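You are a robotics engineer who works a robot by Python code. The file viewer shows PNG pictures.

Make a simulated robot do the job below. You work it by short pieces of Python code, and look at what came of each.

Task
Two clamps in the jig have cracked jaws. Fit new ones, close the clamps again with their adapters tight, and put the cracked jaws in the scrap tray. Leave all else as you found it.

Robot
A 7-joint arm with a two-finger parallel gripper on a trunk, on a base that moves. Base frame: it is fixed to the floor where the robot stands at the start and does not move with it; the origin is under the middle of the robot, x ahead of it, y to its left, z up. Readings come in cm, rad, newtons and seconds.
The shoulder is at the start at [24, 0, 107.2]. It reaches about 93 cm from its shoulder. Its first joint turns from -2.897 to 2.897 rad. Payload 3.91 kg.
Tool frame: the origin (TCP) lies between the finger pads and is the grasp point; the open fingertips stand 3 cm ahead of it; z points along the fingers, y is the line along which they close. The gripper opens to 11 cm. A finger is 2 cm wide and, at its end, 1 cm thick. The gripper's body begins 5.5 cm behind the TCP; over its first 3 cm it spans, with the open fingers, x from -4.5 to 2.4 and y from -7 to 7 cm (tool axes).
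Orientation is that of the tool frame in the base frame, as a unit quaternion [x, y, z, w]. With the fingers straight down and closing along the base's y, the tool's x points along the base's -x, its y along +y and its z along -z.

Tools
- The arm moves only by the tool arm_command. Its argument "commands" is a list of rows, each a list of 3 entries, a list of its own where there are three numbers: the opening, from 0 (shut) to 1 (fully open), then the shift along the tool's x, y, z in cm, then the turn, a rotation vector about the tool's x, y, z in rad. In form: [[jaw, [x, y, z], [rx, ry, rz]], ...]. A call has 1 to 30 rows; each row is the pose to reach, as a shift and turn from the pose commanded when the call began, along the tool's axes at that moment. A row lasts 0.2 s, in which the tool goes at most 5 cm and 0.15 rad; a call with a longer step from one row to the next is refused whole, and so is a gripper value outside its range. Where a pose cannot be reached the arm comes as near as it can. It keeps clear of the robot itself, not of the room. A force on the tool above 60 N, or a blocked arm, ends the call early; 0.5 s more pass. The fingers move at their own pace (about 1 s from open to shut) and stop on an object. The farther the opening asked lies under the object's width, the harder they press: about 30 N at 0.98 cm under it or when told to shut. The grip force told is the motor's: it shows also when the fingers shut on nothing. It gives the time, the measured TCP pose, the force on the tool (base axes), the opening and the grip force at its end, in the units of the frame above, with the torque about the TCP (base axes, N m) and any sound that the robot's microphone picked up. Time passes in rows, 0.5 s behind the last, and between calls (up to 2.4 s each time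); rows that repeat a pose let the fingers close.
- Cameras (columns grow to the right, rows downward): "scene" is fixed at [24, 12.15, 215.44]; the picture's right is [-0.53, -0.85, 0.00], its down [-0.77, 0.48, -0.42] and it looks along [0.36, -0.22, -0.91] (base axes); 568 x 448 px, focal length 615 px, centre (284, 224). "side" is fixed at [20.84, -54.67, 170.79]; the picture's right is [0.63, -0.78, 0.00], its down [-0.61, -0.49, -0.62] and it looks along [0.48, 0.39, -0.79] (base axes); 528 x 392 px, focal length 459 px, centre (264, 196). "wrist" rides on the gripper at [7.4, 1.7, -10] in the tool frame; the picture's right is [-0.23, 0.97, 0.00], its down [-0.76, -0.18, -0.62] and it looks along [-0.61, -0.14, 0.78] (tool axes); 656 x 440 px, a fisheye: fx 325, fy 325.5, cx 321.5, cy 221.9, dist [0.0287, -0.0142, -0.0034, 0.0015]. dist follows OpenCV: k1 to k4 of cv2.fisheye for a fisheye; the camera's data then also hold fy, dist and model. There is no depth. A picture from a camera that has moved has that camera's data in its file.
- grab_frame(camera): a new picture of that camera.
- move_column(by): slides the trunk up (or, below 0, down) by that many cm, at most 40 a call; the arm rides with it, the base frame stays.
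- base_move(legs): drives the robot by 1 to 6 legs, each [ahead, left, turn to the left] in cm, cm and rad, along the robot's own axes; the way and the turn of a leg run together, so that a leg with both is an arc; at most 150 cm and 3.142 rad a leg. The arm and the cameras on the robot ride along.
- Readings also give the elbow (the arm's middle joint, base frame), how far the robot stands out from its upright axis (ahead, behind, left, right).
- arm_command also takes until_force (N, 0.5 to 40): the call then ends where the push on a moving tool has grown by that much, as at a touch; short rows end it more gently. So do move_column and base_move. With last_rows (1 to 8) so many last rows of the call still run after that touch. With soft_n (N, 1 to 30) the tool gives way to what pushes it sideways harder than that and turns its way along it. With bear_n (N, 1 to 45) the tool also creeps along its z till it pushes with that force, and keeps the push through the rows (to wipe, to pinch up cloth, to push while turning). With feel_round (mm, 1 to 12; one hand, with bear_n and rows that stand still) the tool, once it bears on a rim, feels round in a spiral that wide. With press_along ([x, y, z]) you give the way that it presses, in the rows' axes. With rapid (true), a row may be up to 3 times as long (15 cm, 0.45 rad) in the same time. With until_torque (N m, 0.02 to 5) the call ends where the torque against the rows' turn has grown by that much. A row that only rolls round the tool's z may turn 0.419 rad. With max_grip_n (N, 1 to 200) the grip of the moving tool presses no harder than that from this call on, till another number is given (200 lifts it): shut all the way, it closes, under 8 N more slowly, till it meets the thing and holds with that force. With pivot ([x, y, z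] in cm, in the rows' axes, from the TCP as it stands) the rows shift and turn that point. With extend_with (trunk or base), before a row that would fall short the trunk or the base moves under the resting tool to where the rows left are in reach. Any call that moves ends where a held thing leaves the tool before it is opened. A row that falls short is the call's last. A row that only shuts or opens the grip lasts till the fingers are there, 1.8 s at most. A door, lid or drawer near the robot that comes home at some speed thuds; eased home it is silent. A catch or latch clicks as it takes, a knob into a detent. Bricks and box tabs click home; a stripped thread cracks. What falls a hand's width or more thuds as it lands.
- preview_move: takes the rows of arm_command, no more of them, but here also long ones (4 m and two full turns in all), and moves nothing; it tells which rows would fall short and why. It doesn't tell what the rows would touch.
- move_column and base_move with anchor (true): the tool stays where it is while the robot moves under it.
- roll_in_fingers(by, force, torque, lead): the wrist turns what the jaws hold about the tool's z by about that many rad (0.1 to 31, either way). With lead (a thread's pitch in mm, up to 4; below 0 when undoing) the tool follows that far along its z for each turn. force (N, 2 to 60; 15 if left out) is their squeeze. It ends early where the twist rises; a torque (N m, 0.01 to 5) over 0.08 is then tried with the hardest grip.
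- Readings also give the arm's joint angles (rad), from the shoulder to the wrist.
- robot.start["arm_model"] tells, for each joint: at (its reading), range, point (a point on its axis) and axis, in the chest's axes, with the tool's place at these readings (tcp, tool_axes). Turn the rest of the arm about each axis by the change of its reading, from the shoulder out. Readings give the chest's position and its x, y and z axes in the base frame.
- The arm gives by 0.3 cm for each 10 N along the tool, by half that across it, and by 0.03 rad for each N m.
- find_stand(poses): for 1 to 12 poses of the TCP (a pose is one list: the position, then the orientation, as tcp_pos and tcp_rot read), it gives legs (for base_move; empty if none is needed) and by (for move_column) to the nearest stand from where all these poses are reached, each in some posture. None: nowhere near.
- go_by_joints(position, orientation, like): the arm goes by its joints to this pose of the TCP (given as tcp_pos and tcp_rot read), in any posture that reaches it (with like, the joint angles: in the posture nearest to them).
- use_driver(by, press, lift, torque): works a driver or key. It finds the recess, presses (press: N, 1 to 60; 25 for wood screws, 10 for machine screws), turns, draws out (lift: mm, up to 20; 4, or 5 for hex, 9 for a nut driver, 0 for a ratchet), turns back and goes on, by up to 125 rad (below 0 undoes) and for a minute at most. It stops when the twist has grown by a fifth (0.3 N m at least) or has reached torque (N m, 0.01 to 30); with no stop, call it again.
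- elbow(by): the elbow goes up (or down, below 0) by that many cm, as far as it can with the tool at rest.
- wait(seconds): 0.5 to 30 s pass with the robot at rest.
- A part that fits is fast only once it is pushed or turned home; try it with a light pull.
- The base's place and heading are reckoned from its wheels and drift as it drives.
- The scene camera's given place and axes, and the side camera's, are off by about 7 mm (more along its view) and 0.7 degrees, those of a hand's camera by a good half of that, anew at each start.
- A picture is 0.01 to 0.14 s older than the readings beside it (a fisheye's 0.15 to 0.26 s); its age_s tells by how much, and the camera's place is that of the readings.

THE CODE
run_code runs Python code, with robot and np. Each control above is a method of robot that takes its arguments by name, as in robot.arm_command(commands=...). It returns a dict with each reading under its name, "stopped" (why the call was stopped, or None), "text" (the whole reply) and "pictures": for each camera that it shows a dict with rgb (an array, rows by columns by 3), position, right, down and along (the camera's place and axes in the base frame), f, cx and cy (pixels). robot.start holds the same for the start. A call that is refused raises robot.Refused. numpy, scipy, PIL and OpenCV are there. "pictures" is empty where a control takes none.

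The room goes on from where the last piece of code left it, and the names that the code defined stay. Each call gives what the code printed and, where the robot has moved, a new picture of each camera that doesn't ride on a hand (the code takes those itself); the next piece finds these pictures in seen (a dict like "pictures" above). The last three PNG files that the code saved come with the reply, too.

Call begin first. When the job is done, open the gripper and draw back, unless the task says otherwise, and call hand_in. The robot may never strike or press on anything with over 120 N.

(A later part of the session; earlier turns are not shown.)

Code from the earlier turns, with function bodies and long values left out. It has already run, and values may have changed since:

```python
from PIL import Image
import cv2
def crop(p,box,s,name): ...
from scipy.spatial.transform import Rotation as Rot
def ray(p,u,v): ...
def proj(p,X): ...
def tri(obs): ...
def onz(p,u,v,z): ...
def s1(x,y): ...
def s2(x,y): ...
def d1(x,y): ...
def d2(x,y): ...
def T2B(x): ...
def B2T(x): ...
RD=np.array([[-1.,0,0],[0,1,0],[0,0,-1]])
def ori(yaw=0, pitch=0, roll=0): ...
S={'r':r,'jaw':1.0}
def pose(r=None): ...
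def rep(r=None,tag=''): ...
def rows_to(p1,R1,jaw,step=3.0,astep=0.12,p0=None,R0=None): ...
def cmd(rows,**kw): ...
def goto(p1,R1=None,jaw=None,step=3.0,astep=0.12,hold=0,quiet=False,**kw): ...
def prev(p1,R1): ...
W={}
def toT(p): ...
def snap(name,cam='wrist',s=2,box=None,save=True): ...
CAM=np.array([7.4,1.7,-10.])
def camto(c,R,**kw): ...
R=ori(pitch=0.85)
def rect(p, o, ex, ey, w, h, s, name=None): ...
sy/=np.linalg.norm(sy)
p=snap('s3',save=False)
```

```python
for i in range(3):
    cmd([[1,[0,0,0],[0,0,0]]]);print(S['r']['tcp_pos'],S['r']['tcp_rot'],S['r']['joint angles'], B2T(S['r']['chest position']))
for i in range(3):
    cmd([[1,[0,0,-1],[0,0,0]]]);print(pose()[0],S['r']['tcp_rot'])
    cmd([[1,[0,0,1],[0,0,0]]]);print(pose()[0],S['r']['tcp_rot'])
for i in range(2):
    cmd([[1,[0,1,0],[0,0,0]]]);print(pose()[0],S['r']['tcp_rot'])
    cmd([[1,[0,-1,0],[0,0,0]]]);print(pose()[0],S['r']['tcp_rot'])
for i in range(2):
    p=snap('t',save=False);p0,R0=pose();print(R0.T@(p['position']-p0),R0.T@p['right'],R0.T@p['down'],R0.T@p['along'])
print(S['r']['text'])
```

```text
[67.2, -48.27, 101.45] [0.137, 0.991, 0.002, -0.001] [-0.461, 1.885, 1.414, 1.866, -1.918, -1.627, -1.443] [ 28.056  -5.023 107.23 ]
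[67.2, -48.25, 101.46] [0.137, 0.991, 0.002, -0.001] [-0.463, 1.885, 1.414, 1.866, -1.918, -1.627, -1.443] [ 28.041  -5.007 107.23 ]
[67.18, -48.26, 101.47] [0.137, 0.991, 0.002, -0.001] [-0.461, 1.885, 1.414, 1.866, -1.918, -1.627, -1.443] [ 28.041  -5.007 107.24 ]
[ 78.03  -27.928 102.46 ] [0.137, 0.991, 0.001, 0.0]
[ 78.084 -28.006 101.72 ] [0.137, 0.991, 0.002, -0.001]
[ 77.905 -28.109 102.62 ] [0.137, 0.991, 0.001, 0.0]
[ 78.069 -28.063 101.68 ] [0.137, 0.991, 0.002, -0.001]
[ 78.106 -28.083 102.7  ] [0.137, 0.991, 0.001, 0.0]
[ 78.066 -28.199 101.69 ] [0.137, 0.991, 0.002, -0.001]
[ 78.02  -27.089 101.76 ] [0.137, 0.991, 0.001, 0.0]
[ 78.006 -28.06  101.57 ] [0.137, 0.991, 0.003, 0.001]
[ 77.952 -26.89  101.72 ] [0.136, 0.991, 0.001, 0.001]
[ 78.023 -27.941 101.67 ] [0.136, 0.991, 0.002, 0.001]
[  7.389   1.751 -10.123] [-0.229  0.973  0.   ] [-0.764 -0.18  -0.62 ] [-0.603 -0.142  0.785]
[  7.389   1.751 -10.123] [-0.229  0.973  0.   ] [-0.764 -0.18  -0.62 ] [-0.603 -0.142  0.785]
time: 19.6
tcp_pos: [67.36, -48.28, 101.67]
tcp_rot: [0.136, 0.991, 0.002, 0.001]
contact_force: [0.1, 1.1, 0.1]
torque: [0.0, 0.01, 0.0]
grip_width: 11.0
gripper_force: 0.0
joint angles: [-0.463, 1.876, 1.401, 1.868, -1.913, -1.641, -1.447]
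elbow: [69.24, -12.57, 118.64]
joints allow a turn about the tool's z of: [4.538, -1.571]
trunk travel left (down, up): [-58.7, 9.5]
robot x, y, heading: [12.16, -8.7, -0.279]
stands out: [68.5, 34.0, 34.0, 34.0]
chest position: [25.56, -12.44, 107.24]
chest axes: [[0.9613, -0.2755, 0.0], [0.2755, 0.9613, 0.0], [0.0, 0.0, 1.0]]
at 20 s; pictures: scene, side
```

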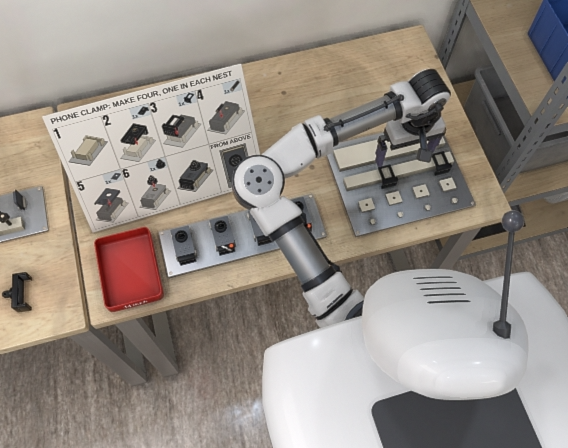

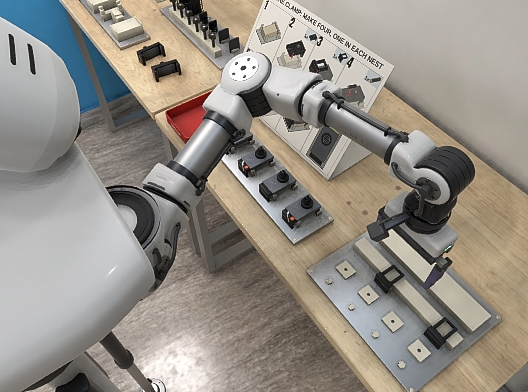

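```python
cal=[]
tgt=np.array([76.5,-28.3,86])
views=[(0,0,0,104,0),(0.6,0,0,104,0),(1.2,0,0,104,0),(1.57,0,0,101,0),(2.2,0,0,103,0),(2.9,0,0,103,0),(1.5,0,0,99,0),(0,0,0,98,0),(-0.6,0,0,102,0),(-1.2,0,0,102,0),(0,0.3,0,100,0),(0,-0.3,0,100,0),(0,0,0.3,100,0),(0,0,-0.3,100,0),(0,0,0,95,0)]
for i,(y,pi,ro,z,_) in enumerate(views):
    R=ori(y,pi,ro)
    d=R@np.array([-0.3,-0.1,0.95]); dist=(z+10-86)/-d[2]
    c=tgt-d*dist
    pt=c-R@CAM
    t=prev(pt,R)
    if 'every row' not in t: print(i,t);continue
    goto(pt,R,quiet=True,hold=1)
    p=snap('cal%d'%i,save=False);cal.append(p)
    p0,R0=p['tcp'];print(i,p0-pt,R0.T@(p['position']-p0),Rot.from_matrix(R0.T@np.array([p['right'],p['down'],p['along']]).T).as_rotvec())
def sheet(ims,cols,name,s=1):
    h,w=ims[0].shape[:2];rows=-(-len(ims)//cols);out=np.zeros((rows*h,cols*w,3),np.uint8)
    for i,m in enumerate(ims):out[i//cols*h:i//cols*h+h,i%cols*w:i%cols*w+w]=m
    im=Image.fromarray(out);im.resize((int(im.width*s),int(im.height*s)),Image.BICUBIC).save(name+'.png')
sheet([p['rgb'] for p in cal],4,'a',0.6)
```

```text
0 [-0.143 -0.017  0.17 ] [ 7.406  1.707 -9.913] [-0.479 -0.604  1.722]
1 [ 0.172  0.039 -0.13 ] [  7.586   1.529 -10.08 ] [-0.479 -0.603  1.724]
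2 [-0.139 -0.245  0.06 ] [  7.563   1.579 -10.199] [-0.479 -0.603  1.724]
3 [ 0.136  0.015 -0.09 ] [  7.451   1.795 -10.102] [-0.478 -0.604  1.72 ]
4 would fall short: row 1, 2, 3 (row 1: joint 2, 7 at its end (1 is at the shoulder); short by 0.6 cm and 0.14 rad; another posture of the arm reaches the last pose; with extend_with the robot looks for a place from which the rows are in reach)
5 would fall short: row 1, 2, 3, 4, 5 (row 1: joint 2, 7 at its end (1 is at the shoulder); short by 0.4 cm and 0.209 rad; another posture of the arm reaches the last pose; with extend_with the robot looks for a place from which the rows are in reach)
6 [-0.142 -0.069  0.25 ] [  7.5     1.633 -10.092] [-0.48  -0.603  1.722]
7 [ 0.123  0.076 -0.19 ] [  7.446   1.849 -10.136] [-0.478 -0.601  1.723]
8 [0.    0.085 0.01 ] [  7.264   1.503 -10.13 ] [-0.483 -0.6    1.723]
9 [ 0.028  0.106 -0.15 ] [  7.213   1.639 -10.209] [-0.477 -0.604  1.723]
10 [-0.125 -0.127  0.207] [  7.356   1.719 -10.055] [-0.478 -0.603  1.724]
11 [ 0.004  0.091 -0.12 ] [  7.357   1.54  -10.142] [-0.479 -0.602  1.722]
12 [ 0.158 -0.255 -0.034] [  7.443   1.821 -10.103] [-0.478 -0.602  1.721]
13 [-0.238  0.204  0.201] [  7.456   1.666 -10.128] [-0.479 -0.605  1.721]
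14 [ 0.088  0.039 -0.24 ] [  7.427   1.58  -10.082] [-0.479 -0.603  1.722]
at 40 s; pictures: scene, side, a.png
```

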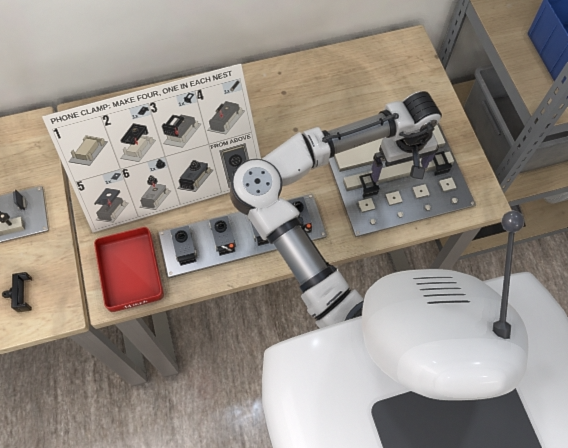

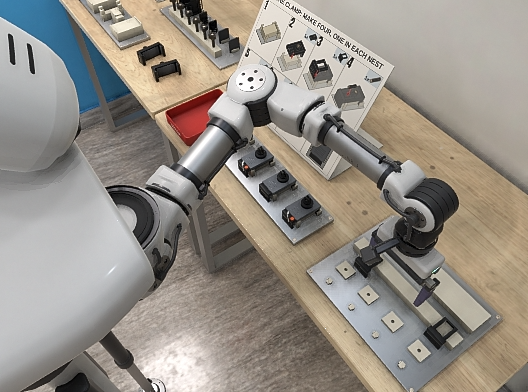

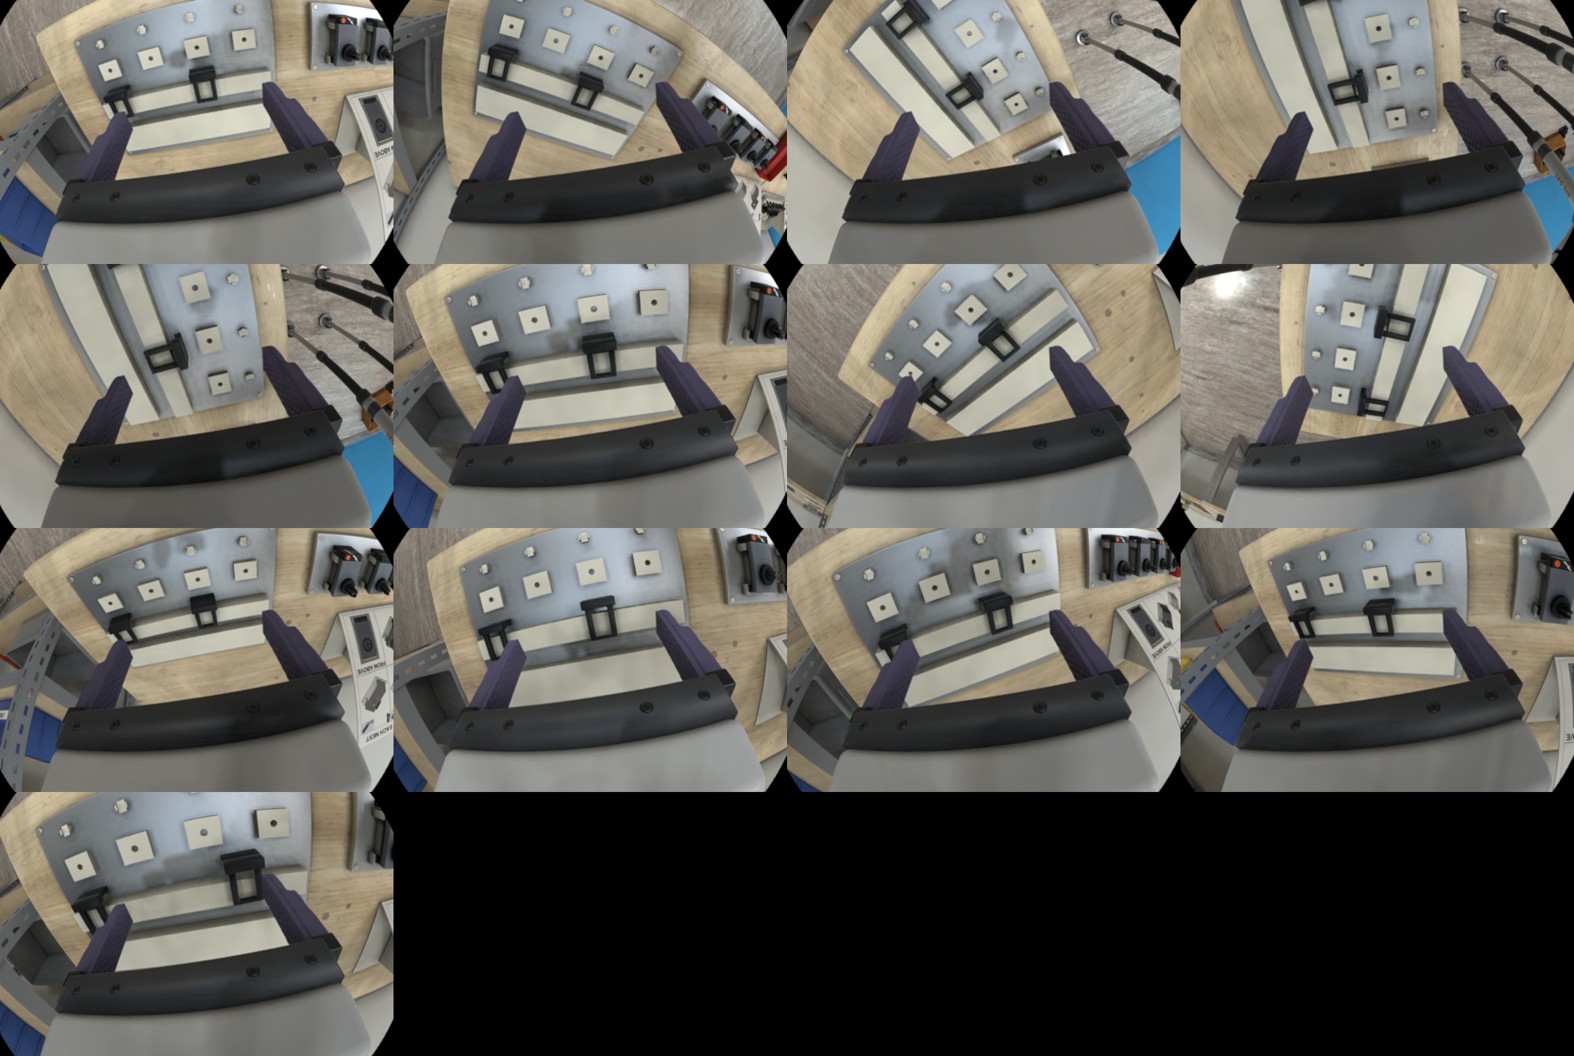

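```python
from scipy.optimize import least_squares
from scipy import ndimage as ndi
H0=np.array([[76.45,-18.07,85.8],[76.5,-24.94,85.8],[76.5,-31.8,85.8],[76.55,-38.69,85.8]])
def top(p,c,half,s,name=None,halfv=None):
    # view from above, u up, v left
    hv=halfv or half
    return rect(p,[c[0]+half,c[1]+hv,c[2]],[0,-1,0],[-1,0,0],2*hv,2*half,s,name)
def findhole(p,c,half=1.6,s=40):
    uv=proj(p,c)
    if not(15<uv[0]<640 and 12<uv[1]<260):return None
    im=top(p,c,half,s).astype(float).mean(2)
    g=ndi.gaussian_filter(im,2)
    hi=np.percentile(g,85)
    m=g>hi-22
    lab,n=ndi.label(m)
    if n==0:return None
    big=lab==(np.argmax(np.bincount(lab.ravel())[1:])+1)
    holes=ndi.binary_fill_holes(big)&~big
    lab,n=ndi.label(holes)
    if n==0:return None
    h=lab==(np.argmax(np.bincount(lab.ravel())[1:])+1)
    if not 0.25<h.sum()/s/s<1.1:return None
    yy,xx=np.nonzero(h)
    X=np.array([c[0]+half-(yy.mean()+.5)/s,c[1]+half-(xx.mean()+.5)/s,c[2]])
    return proj(p,X)
obs=[]
for i,p in enumerate(cal):
    for j,h in enumerate(H0):
        uv=findhole(p,h)
        if uv is not None:obs.append((i,j,uv))
print(len(obs))
def corr(p,x):
    M=np.array([p['right'],p['down'],p['along']]).T
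    q=dict(p);q['position']=p['position']+M@x[:3]
    M2=M@Rot.from_rotvec(x[3:6]).as_matrix()
    q['right'],q['down'],q['along']=M2.T
    return q
def res(x):
    cs=[corr(p,x) for p in cal];Hs=x[6:].reshape(-1,3)
    return np.concatenate([proj(cs[i],Hs[j])-uv for i,j,uv in obs])
x0=np.r_[np.zeros(6),H0.ravel()]
f=least_squares(res,x0,loss='soft_l1',f_scale=0.5)
print(f.x[:6],f.x[6:].reshape(-1,3),np.std(f.fun))
for (i,j,uv),e in zip(obs,f.fun.reshape(-1,2)):print(i,j,e,end=' | ')
print(np.sqrt(np.diag(np.linalg.inv(f.jac.T@f.jac)))[:9]*np.std(f.fun))
```

```text
1
[ 0.001 -0.001 -0.001  0.019  0.019  0.001] [[ 76.451 -18.071  85.8  ]
 [ 76.5   -24.94   85.8  ]
 [ 76.5   -31.8    85.8  ]
 [ 76.55  -38.69   85.8  ]] 0.00012030253515149525
5 0 [-0. -0.] | Traceback (most recent call last):
  File "code11", line 46, in <module>
    print(np.sqrt(np.diag(np.linalg.inv(f.jac.T@f.jac)))[:9]*np.std(f.fun))
                          ~~~~~~~~~~~~~^^^^^^^^^^^^^^^
numpy.linalg.LinAlgError: Singular matrix
at 40 s; pictures: none, as the robot has not moved
```

```python
sheet([top(p,h,3,25) for p in cal[:10] for h in H0],8,'a')
```

```text
at 40 s; pictures: a.png
```

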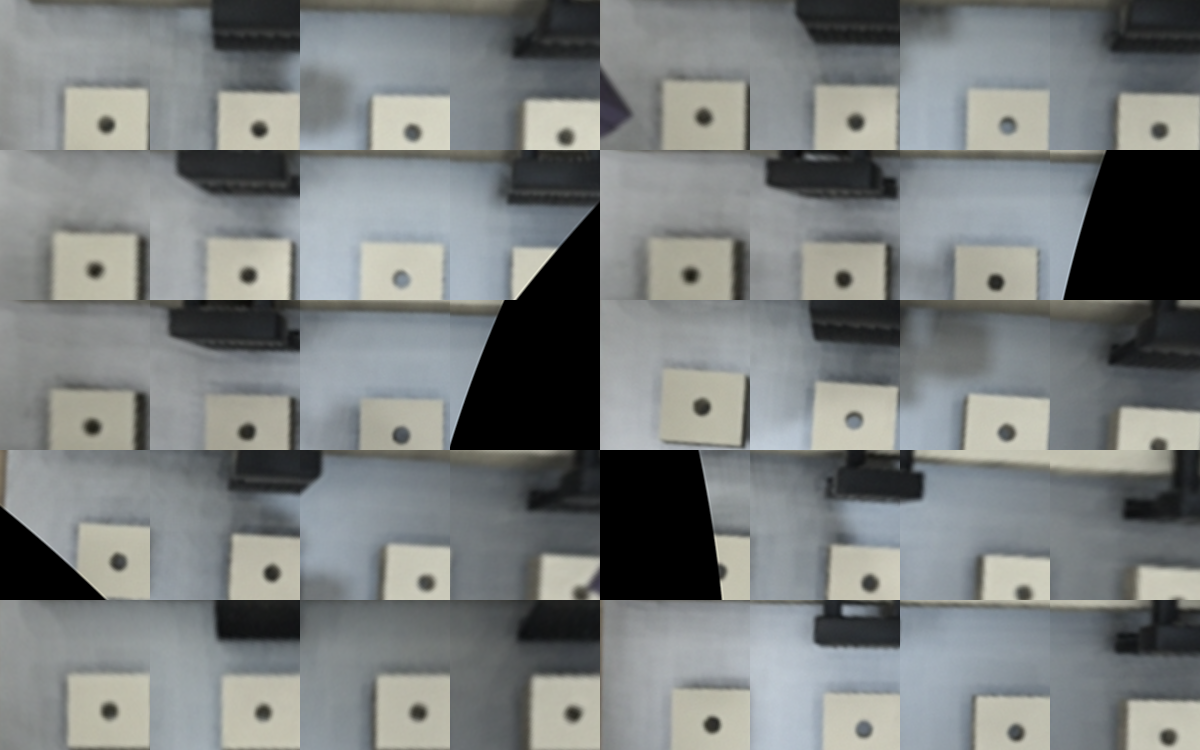

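```python
H0=np.array([[74.6,-19.3,85.8],[74.4,-26.3,85.8],[74.2,-33.3,85.8],[74.0,-40.3,85.8]])
def snap(name,cam='wrist',s=2,box=None,save=True,wait=0.6):
    if wait: S['r']=robot.wait(seconds=wait)
    p=toT(robot.grab_frame(camera=cam)['pictures'][cam]);p['tcp']=pose();p['q']=S['r']['joint angles'];W[name]=p
    if save:crop(p,box or (0,0,p['rgb'].shape[1],p['rgb'].shape[0]),s,name+'.png')
    return p
cal_old=cal;cal=[]
tgt=np.array([74.5,-29.8,86])
views=[(0,0,0,96),(0,0,0,104),(0.6,0,0,102),(1.1,0,0,104),(1.5,0,0,101),(0.7,0,0,97),(0,0,0,98),(-0.6,0,0,102),(-1.2,0,0,104),(-0.5,0,0,97),(0,0.3,0,100),(0,-0.3,0,100),(0,0,0.3,100),(0,0,-0.3,100),(0,0,0,95)]
for i,(y,pi,ro,z) in enumerate(views):
    R=ori(y,pi,ro)
    d=R@np.array([-0.33,-0.1,0.94]); dist=(z+10-86)/-d[2]
    c=tgt-d*dist
    pt=c-R@CAM
    t=prev(pt,R)
    if 'every row' not in t: print(i,t);continue
    goto(pt,R,quiet=True)
    p=snap('cal%d'%i,save=False,wait=1);cal.append(p)
sheet([top(p,h,2.5,30) for p in cal for h in H0],8,'a')
```

```text
at 76 s; pictures: scene, side, a.png
```

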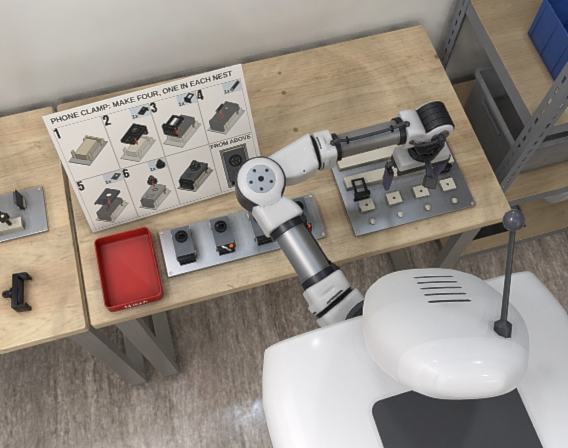

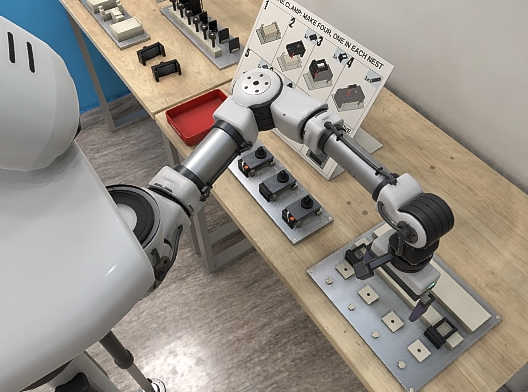

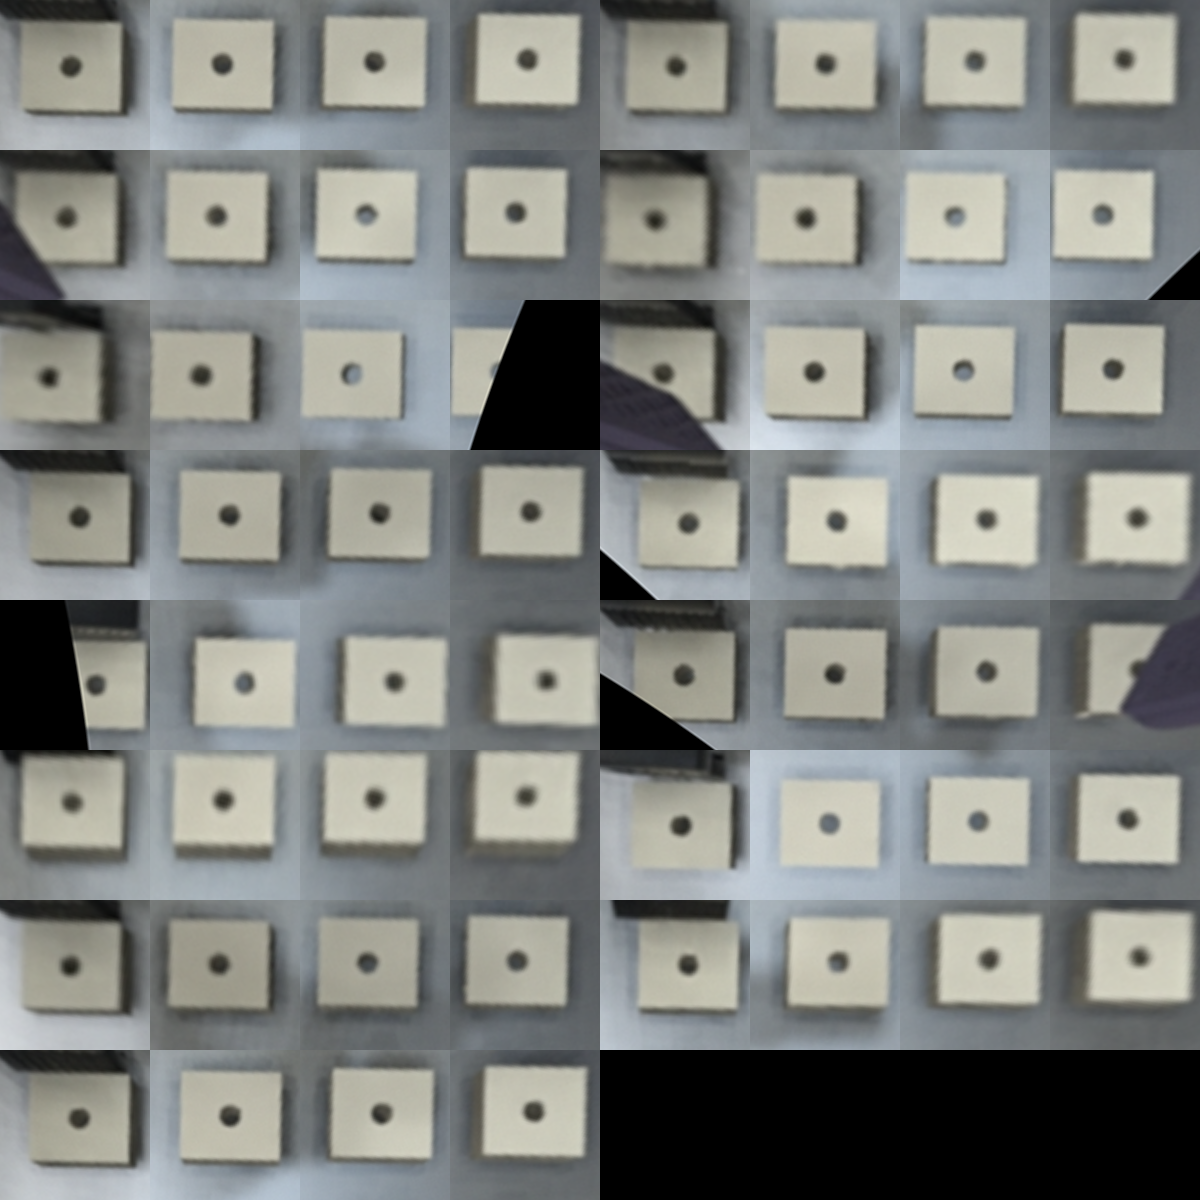

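```python
def findhole(p,c,half=1.5,s=40):
    c=np.array(c,float)
    uv=proj(p,c)
    if not(15<uv[0]<640 and 12<uv[1]<260):return None
    im=top(p,c,half,s).astype(float)[...,0]
    dog=ndi.gaussian_filter(im,20)-ndi.gaussian_filter(im,8)
    m=np.zeros_like(dog);k=int(half*s);m[k-42:k+42,k-42:k+42]=1
    y,x=np.unravel_index(np.argmax(dog*m),dog.shape)
    c=np.array([c[0]+half-(y+.5)/s,c[1]+half-(x+.5)/s,c[2]])
    for it in range(2):
        im=top(p,c,0.8,s).astype(float)[...,0]
        yy,xx=np.mgrid[:im.shape[0],:im.shape[1]];rr=np.hypot(yy-31.5,xx-31.5)/s
        ring=im[(rr>0.6)&(rr<0.8)]
        if ring.std()>12:return None
        w=np.clip((np.median(ring)-im-8)/35,0,1)*(rr<0.6)
        c=np.array([c[0]+0.8-((w*yy).sum()/w.sum()+.5)/s,c[1]+0.8-((w*xx).sum()/w.sum()+.5)/s,c[2]])
    return proj(p,c)
obs=[]
for i,p in enumerate(cal):
    for j,h in enumerate(H0):
        uv=findhole(p,h+[0.3,0,0])
        if uv is not None:obs.append((i,j,uv))
print(len(obs))
x0=np.r_[np.zeros(6),H0.ravel()]
f=least_squares(res,x0,loss='soft_l1',f_scale=0.5)
print(f.x[:6],f.x[6:].reshape(-1,3),np.std(f.fun))
for (i,j,uv),e in zip(obs,f.fun.reshape(-1,2)):print(i,j,np.round(e,1),end=' | ')
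print(np.sqrt(np.diag(np.linalg.inv(f.jac.T@f.jac)))[:9]*np.std(f.fun))
```

```text
54
[ 0.345  0.174 -0.988  0.007 -0.006 -0.012] [[ 74.179 -19.219  86.701]
 [ 74.068 -26.183  86.735]
 [ 73.966 -33.136  86.842]
 [ 73.859 -40.04   86.981]] 0.9836220315147383
0 0 [-3.3 -0. ] | 0 1 [-3.5 -0.2] | 0 2 [-2.5 -0.4] | 0 3 [-1.  -0.8] | 1 0 [-0.3  0.2] | 1 1 [-0.4  0.3] | 1 2 [-0.7  0.1] | 1 3 [-0.7  0.2] | 2 1 [0.1 1. ] | 2 2 [0.3 1.1] | 2 3 [0.6 1.2] | 3 1 [0.3 0. ] | 3 2 [ 0.3 -0.2] | 3 3 [ 0.1 -0.3] | 4 0 [ 0.1 -0.6] | 4 1 [ 0.1 -0.2] | 4 2 [0.1 0.1] | 5 1 [-2.   2.8] | 5 2 [-2.1  3.1] | 5 3 [-1.5  3.7] | 6 0 [0.7 0. ] | 6 1 [ 0.4 -0. ] | 6 2 [ 0.4 -0.1] | 6 3 [ 0.9 -0. ] | 7 0 [-0.1 -0.4] | 7 1 [-0.4  0.2] | 7 2 [-0.4  0.4] | 7 3 [-0.1  0.6] | 8 1 [ 0.3 -1.1] | 8 2 [ 0.4 -0.5] | 8 3 [ 0.4 -0.2] | 9 0 [-0.6  1.6] | 9 1 [-0.1  1.3] | 9 2 [0.4 0.7] | 10 0 [-0.8  0.1] | 10 1 [-1.3  0.1] | 10 2 [-1.3  0.5] | 10 3 [-1.   0.8] | 11 0 [0.7 0. ] | 11 1 [ 0.3 -0.5] | 11 2 [ 0.2 -1. ] | 11 3 [ 0.2 -1.4] | 12 0 [ 0.6 -0.2] | 12 1 [-0.  -0.1] | 12 2 [-0.5  0. ] | 12 3 [-0.2  0. ] | 13 0 [ 1.  -0.3] | 13 1 [ 0.6 -0.5] | 13 2 [ 0.2 -0.4] | 13 3 [-0.  -0.3] | 14 0 [0.4 0.3] | 14 1 [ 0.4 -0.3] | 14 2 [ 0.9 -0.6] | 14 3 [ 1.4 -0.7] | [0.185 0.212 0.557 0.004 0.014 0.033 0.365 0.24  0.182]
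at 76 s; pictures: none, as the robot has not moved
```

```python
for p in cal[:6]:
    p0,R0=p['tcp'];print(R0.T@(p['position']-p0))
Hs=f.x[6:].reshape(-1,3);XC=f.x[:6].copy()
def locate(p):
    ob=[(j,findhole(p,h+[0.3,0,0])) for j,h in enumerate(H0)];ob=[(j,u) for j,u in ob if u is not None]
    q=corr(p,XC)
    def rs(x):
        qq=dict(q);qq['position']=q['position']+x
        return np.concatenate([proj(qq,Hs[j])-u for j,u in ob])
    g=least_squares(rs,np.zeros(3));return q['position']+g.x,q['position'],np.array([u for j,u in ob]).mean(0)
acc=np.zeros(3)
for d in [(0,0,0),(0,0,0),(0,1,0),(0,-1,0),(0,0,-2),(0,0,2),(1,0,0),(-1,0,0),(0,.1,0),(0,.1,0),(0,-.1,0),(0,-.1,0),(0,0,-5),(0,0,5)]:
    cmd([[1,list(d),[0,0,0]]]);acc+=RD@np.array(d)
    p=snap('t',save=False);a,b,c=locate(p);print(d,'vis',a-acc,'read',b-acc,'tcp',p['tcp'][0]-acc,c)
```

```text
[  7.42    1.794 -10.303]
[  7.328   1.761 -10.146]
[  7.484   1.74  -10.174]
[  7.421   1.689 -10.102]
[  7.445   1.764 -10.234]
[ 7.573  1.818 -9.965]
(0, 0, 0) vis [ 67.356 -27.547 105.939] read [ 67.332 -27.596 106.032] tcp [ 75.044 -29.633  94.98 ] [321.676 123.077]
(0, 0, 0) vis [ 67.356 -27.547 105.94 ] read [ 67.332 -27.596 106.032] tcp [ 75.044 -29.633  94.98 ] [321.68  123.079]
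(0, 1, 0) vis [ 67.393 -27.458 105.993] read [ 67.259 -27.43  106.091] tcp [ 75.119 -29.551  94.92 ] [306.631 125.291]
(0, -1, 0) vis [ 67.418 -27.469 106.014] read [ 67.37  -27.397 106.092] tcp [ 75.141 -29.574  95.04 ] [320.733 122.247]
(0, 0, -2) vis [ 67.45  -27.51  106.029] read [ 67.499 -27.383 106.152] tcp [ 75.105 -29.595  95.01 ] [320.499 111.248]
(0, 0, 2) vis [ 67.438 -27.471 106.022] read [ 67.493 -27.393 106.091] tcp [ 75.077 -29.53   95.05 ] [320.671 121.539]
(1, 0, 0) vis [ 67.408 -27.467 106.046] read [ 67.47  -27.343 106.052] tcp [ 75.137 -29.518  95.1  ] [323.634 135.926]
(-1, 0, 0) vis [ 67.451 -27.507 106.074] read [ 67.427 -27.309 106.182] tcp [ 75.273 -29.453  95.1  ] [320.469 121.113]
(0, 0.1, 0) vis [ 67.466 -27.489 106.058] read [ 67.485 -27.361 106.061] tcp [ 75.151 -29.599  95.05 ] [319.023 121.082]
(0, 0.1, 0) vis [ 67.506 -27.48  106.057] read [ 67.517 -27.316 106.131] tcp [ 75.296 -29.626  95.15 ] [317.555 120.891]
(0, -0.1, 0) vis [ 67.406 -27.461 106.065] read [ 67.376 -27.371 106.122] tcp [ 75.026 -29.634  95.04 ] [318.998 122.506]
(0, -0.1, 0) vis [ 67.368 -27.489 106.064] read [ 67.325 -27.318 106.172] tcp [ 75.059 -29.504  95.16 ] [320.42  122.501]
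(0, 0, -5) vis [ 67.417 -27.492 106.123] read [ 67.389 -27.433 105.961] tcp [ 75.064 -29.669  95.05 ] [321.098  98.615]
(0, 0, 5) vis [ 67.46  -27.466 105.894] read [ 67.485 -27.333 106.011] tcp [ 75.138 -29.419  94.89 ] [320.176 121.915]
at 92 s; pictures: scene, side
```

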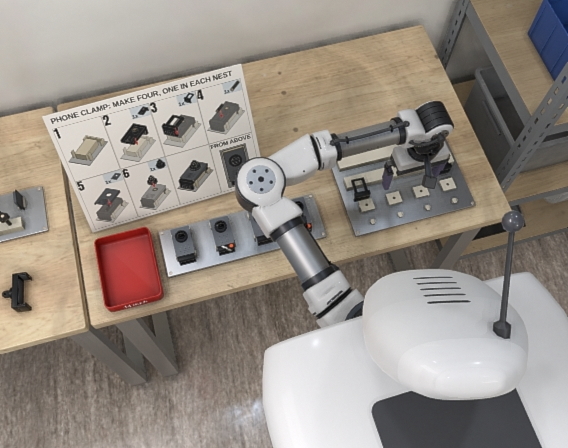

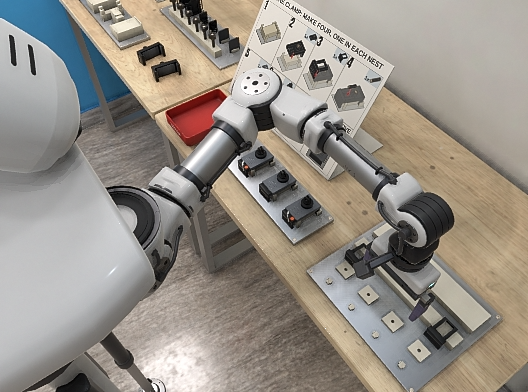

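```python
goto([76,-28,104],ori(),quiet=True)
fing=[]
for j in [1,0.7,0.4,0.2,0.0]:
    cmd([[j,[0,0,0],[0,0,0]]]*3)
    p=snap('f',save=False);p['w']=S['r']['grip_width'];fing.append(p);print(p['w'],S['r']['gripper_force'])
sheet([p['rgb'][110:330,100:560] for p in fing[:4]],2,'a',1.7)
crop(fing[4],(250,120,430,320),5,'b.png')
crop(fing[3],(230,120,450,320),5,'c.png')
```

```text
11.0 0.1
7.69 0.1
4.44 0.0
2.19 0.1
0.01 23.8
at 102 s; pictures: scene, side, a.png, b.png, c.png
```

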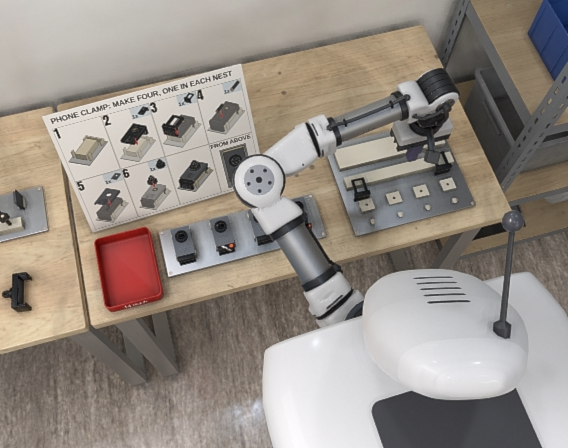

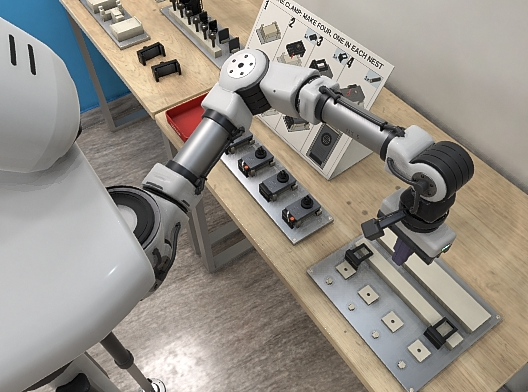

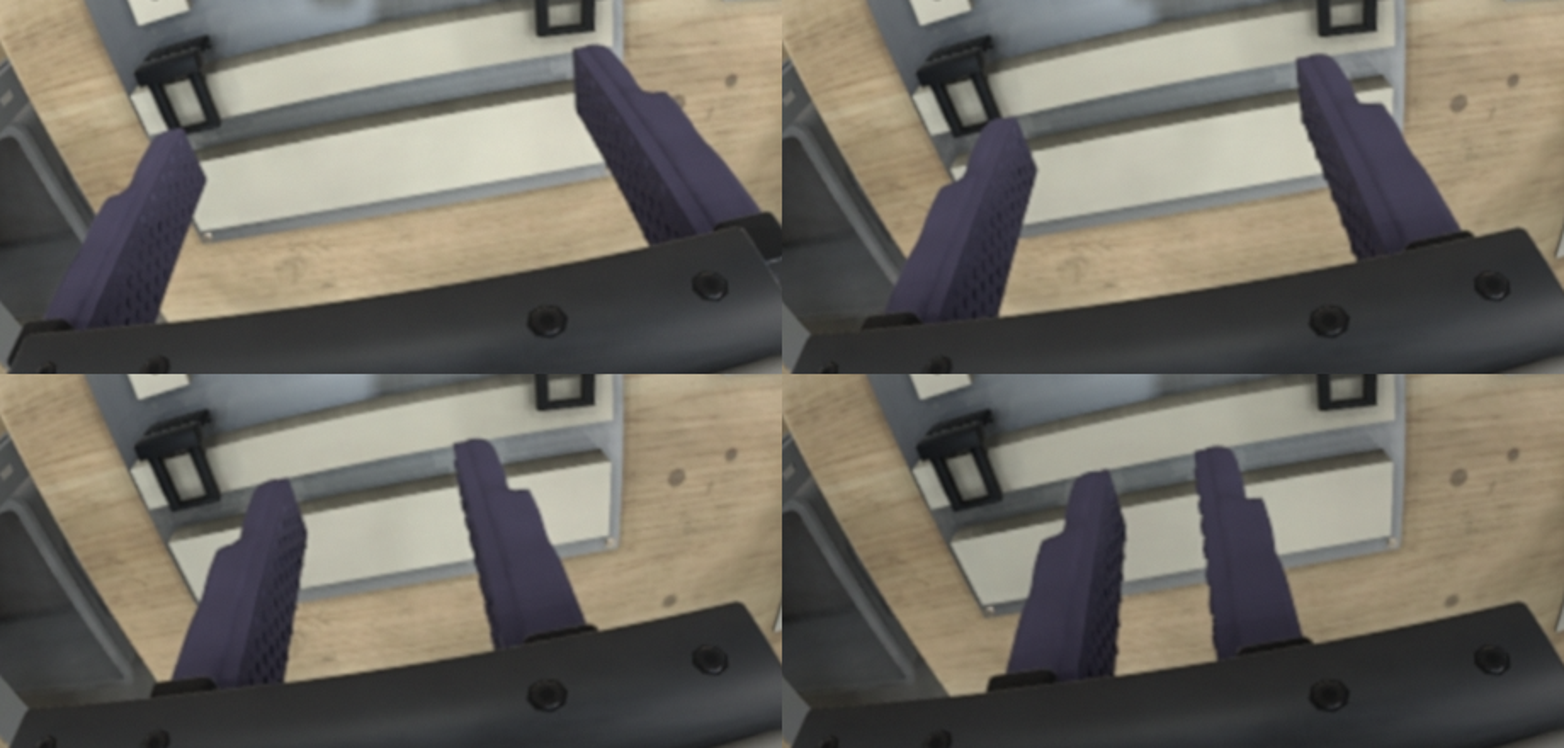

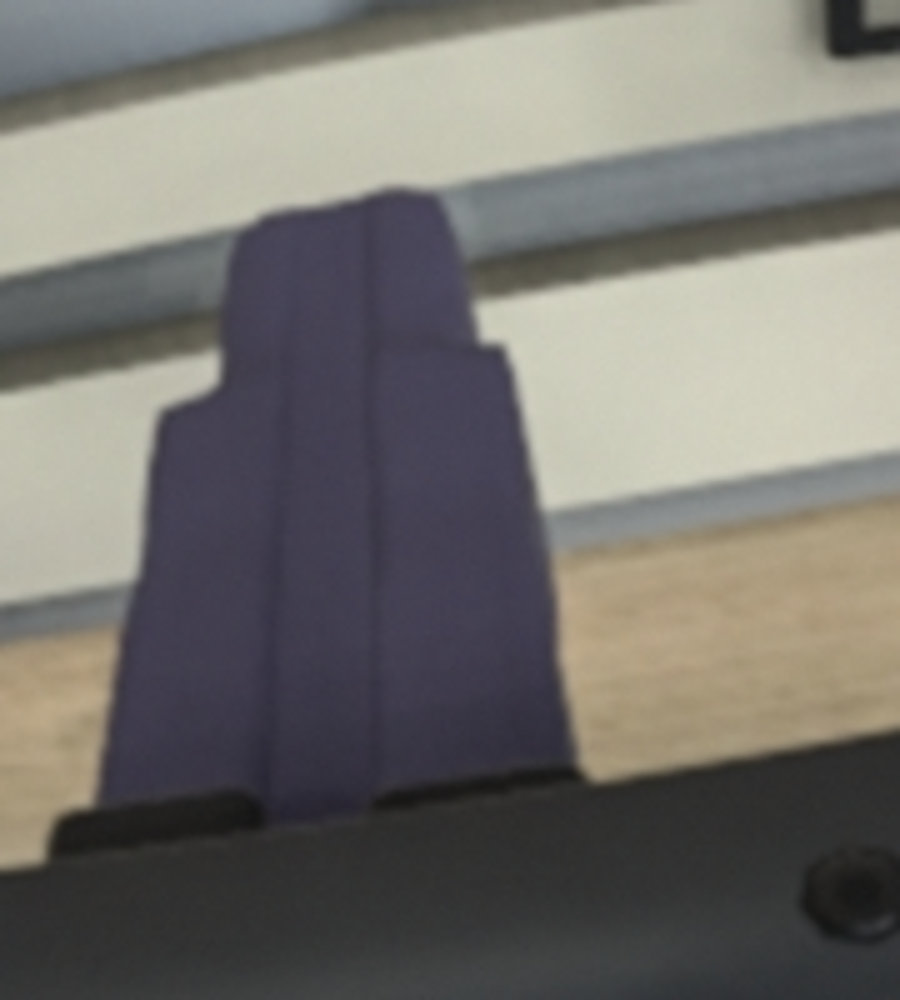

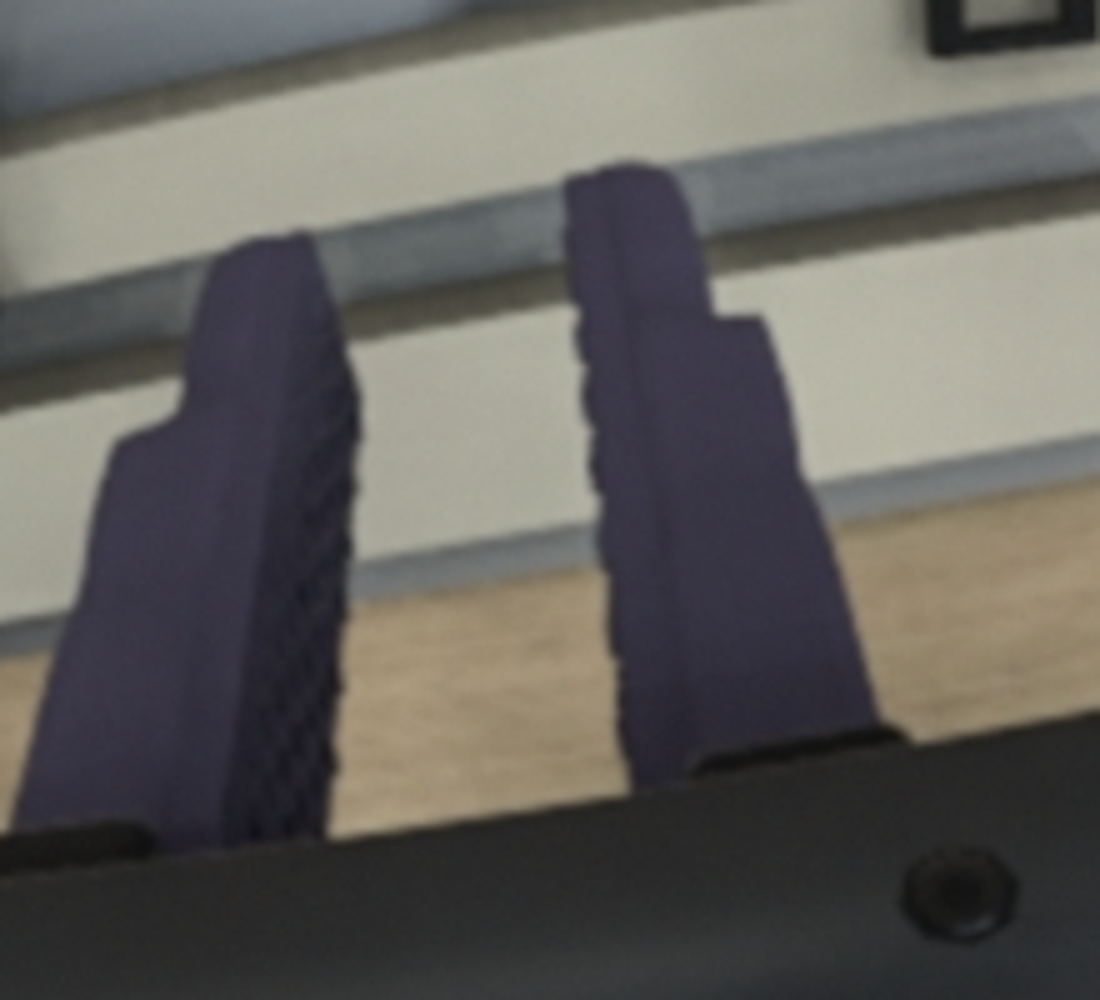

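```python
def a2(x,y):return np.array([100+x/1.7-.5,110+y/1.7-.5])
def c2(x,y):return np.array([230+x/5-.5,120+y/5-.5])
FO=[(11,-1,1,a2(181,128)),(11,-1,-1,a2(206,180)),(11,1,1,a2(574,48)),(11,1,-1,a2(575,106)),
(7.7,-1,1,a2(237,117)),(7.7,-1,-1,a2(255,169)),(7.7,1,1,a2(515,59)),(7.7,1,-1,a2(519,117)),
(4.4,-1,1,a2(290,105)),(4.4,-1,-1,a2(307,156)),(4.4,1,1,a2(454,70)),
(2.2,-1,1,c2(310,230)),(2.2,-1,-1,c2(360,395)),(2.2,1,1,c2(565,178))]
allv=cal+fing
CN=np.mean([p['tcp'][1].T@(p['position']-p['tcp'][0]) for p in cal+cal_old],0)
MN=Rot.from_matrix([p['tcp'][1].T@np.array([p['right'],p['down'],p['along']]).T for p in cal+cal_old]).mean().as_matrix()
print(CN,Rot.from_matrix(MN).as_rotvec())
INTR={k:cal[0][k] for k in('f','fy','cx','cy','dist','model')}
def mkcam(pt,Rt,C,M):
    q=dict(INTR);q['position']=pt+Rt@C;q['right'],q['down'],q['along']=(Rt@M).T;return q
def meas(p):
    M=np.array([p['right'],p['down'],p['along']]).T
    R1=Rot.from_matrix([M@MN.T,p['tcp'][1]]).mean().as_matrix()
    return (p['position']-R1@CN+p['tcp'][0])/2,R1
ms=[meas(p) for p in cal]
def res2(x,usef=True):
    C=CN+x[:3];M=MN@Rot.from_rotvec(x[3:6]).as_matrix();Hs=x[6:18].reshape(-1,3);a,zt,dw=x[18:21];d=x[21:].reshape(-1,6)
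    cs=[mkcam(m[0]+e[:3],Rot.from_rotvec(e[3:]).as_matrix()@m[1],C,M) for m,e in zip(ms,d)]
    r=[(proj(cs[i],Hs[j])-uv)/0.25 for i,j,uv in obs]
    c0=mkcam(np.zeros(3),np.eye(3),C,M)
    r+=[(proj(c0,[sx*a,sy_*(w+dw)/2,zt])-uv)/0.8*usef for w,sy_,sx,uv in FO]
    r+=[(d[:,:3]/0.07).ravel(),(d[:,3:]/0.003).ravel(),x[:3]/0.3,x[3:6]/0.006,[(a-1)/0.1,(zt-3)/0.05,dw/0.05]]
    return np.concatenate(r)
for usef in(False,True):
    x0=np.r_[np.zeros(6),Hs.ravel(),1,3,0,np.zeros(6*len(cal))]
    g=least_squares(res2,x0,args=(usef,))
    sg=np.sqrt(np.diag(np.linalg.inv(g.jac.T@g.jac)))
    print(g.x[:6],sg[:6],'\n',g.x[6:18].reshape(-1,3),g.x[18:21],g.cost,np.std(g.fun[:2*len(obs)]))
    print(g.x[21:].reshape(-1,6).std(0))
print(g.fun[2*len(obs):2*len(obs)+2*len(FO)].reshape(-1,2)*0.8)
```

```text
[  7.396   1.683 -10.127] [-0.479 -0.603  1.723]
[ 0.149  0.074 -0.132  0.008  0.001  0.   ] [0.096 0.093 0.179 0.003 0.004 0.005] 
 [[ 74.264 -19.48   86.618]
 [ 74.116 -26.261  86.618]
 [ 73.982 -33.032  86.645]
 [ 73.843 -39.794  86.666]] [1. 3. 0.] 10.70504878800312 0.23053043873150056
[0.033 0.04  0.018 0.001 0.001 0.001]
[ 0.048  0.023 -0.026  0.01   0.002  0.   ] [0.054 0.045 0.075 0.002 0.003 0.002] 
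 [[ 74.277 -19.53   86.616]
 [ 74.132 -26.28   86.62 ]
 [ 74.004 -33.014  86.642]
 [ 73.874 -39.743  86.65 ]] [0.909 3.    0.109] 24.40434060376452 0.22889403276335796
[0.033 0.042 0.022 0.001 0.001 0.001]
[[ 0.905  0.831]
 [ 0.311 -0.861]
 [-0.26   0.414]
 [ 0.646  0.564]
 [-1.908 -0.068]
 [ 0.446 -0.46 ]
 [-0.608 -0.121]
 [ 0.636 -0.04 ]
 [-0.645 -0.546]
 [ 0.765  0.867]
 [-0.698 -0.007]
 [ 0.656  0.181]
 [ 0.859 -0.671]
 [-0.728  0.252]]
at 102 s; pictures: none, as the robot has not moved
```

```python
CC=CN+g.x[:3];MC=MN@Rot.from_rotvec(g.x[3:6]).as_matrix();HOLES=g.x[6:18].reshape(-1,3).copy()
def snap(name,cam='wrist',s=2,box=None,save=True,wait=0.6):
    if wait: S['r']=robot.wait(seconds=wait)
    p=toT(robot.grab_frame(camera=cam)['pictures'][cam]);p['tcp']=pose();p['q']=S['r']['joint angles'];p['w']=S['r']['grip_width']
    if cam=='wrist':
        pt,Rt=meas(p);p.update(mkcam(pt,Rt,CC,MC));p['tool']=(pt,Rt)
    W[name]=p
    if save:crop(p,box or (0,0,p['rgb'].shape[1],p['rgb'].shape[0]),s,name+'.png')
    return p
def fine(p1,R1,jaw=None,n=1,tol=0.04):
    for i in range(n):
        p=snap('t',save=False);pt,Rt=p['tool']
        rows=rows_to(p1,R1,S['jaw'] if jaw is None else jaw,p0=pt,R0=Rt)
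        if np.linalg.norm(rows[-1][1])<tol and np.linalg.norm(rows[-1][2])<0.003:break
        cmd(rows)
def look(tgt,R,dist,dirn=(-0.33,-0.1,0.94),jaw=None):
    d=R@(np.array(dirn)/np.linalg.norm(dirn));pt=np.array(tgt)-d*dist-R@CC
    return pt
cmd([[1,[0,0,0],[0,0,0]]])
goto([78,-1,103],ori(),step=4)
snap('j0')
goto([78,15,103],ori(),step=4)
snap('j1')
goto([80,14,96.5],ori(),step=4)
snap('j2',box=(180,0,480,220),s=4)
```

```text
p [ 77.74  -1.05 103.03] rv [-0.002 -0.    -0.003] F [ 1.3  0.4 -0.4] T [-0.04  0.05  0.01] w 11.0 gf 0.1 stop None ["joints allow a turn about the tool's z of: [4.014, -1.92]"]
 p [ 77.87  15.23 103.21] rv [-0.006 -0.003  0.003] F [-0.5  0.5  0.1] T [ 0.02 -0.    0.02] w 11.0 gf 0.1 stop None ["joints allow a turn about the tool's z of: [3.491, -1.222]"]
 p [80.09 13.81 96.43] rv [-0.002 -0.002  0.005] F [-0.5 -0.5  0. ] T [ 0.01 -0.02  0.  ] w 11.0 gf 0.1 stop None ["joints allow a turn about the tool's z of: [3.491, -2.443]"]
at 109 s; pictures: scene, side, j0.png, j1.png, j2.png
```

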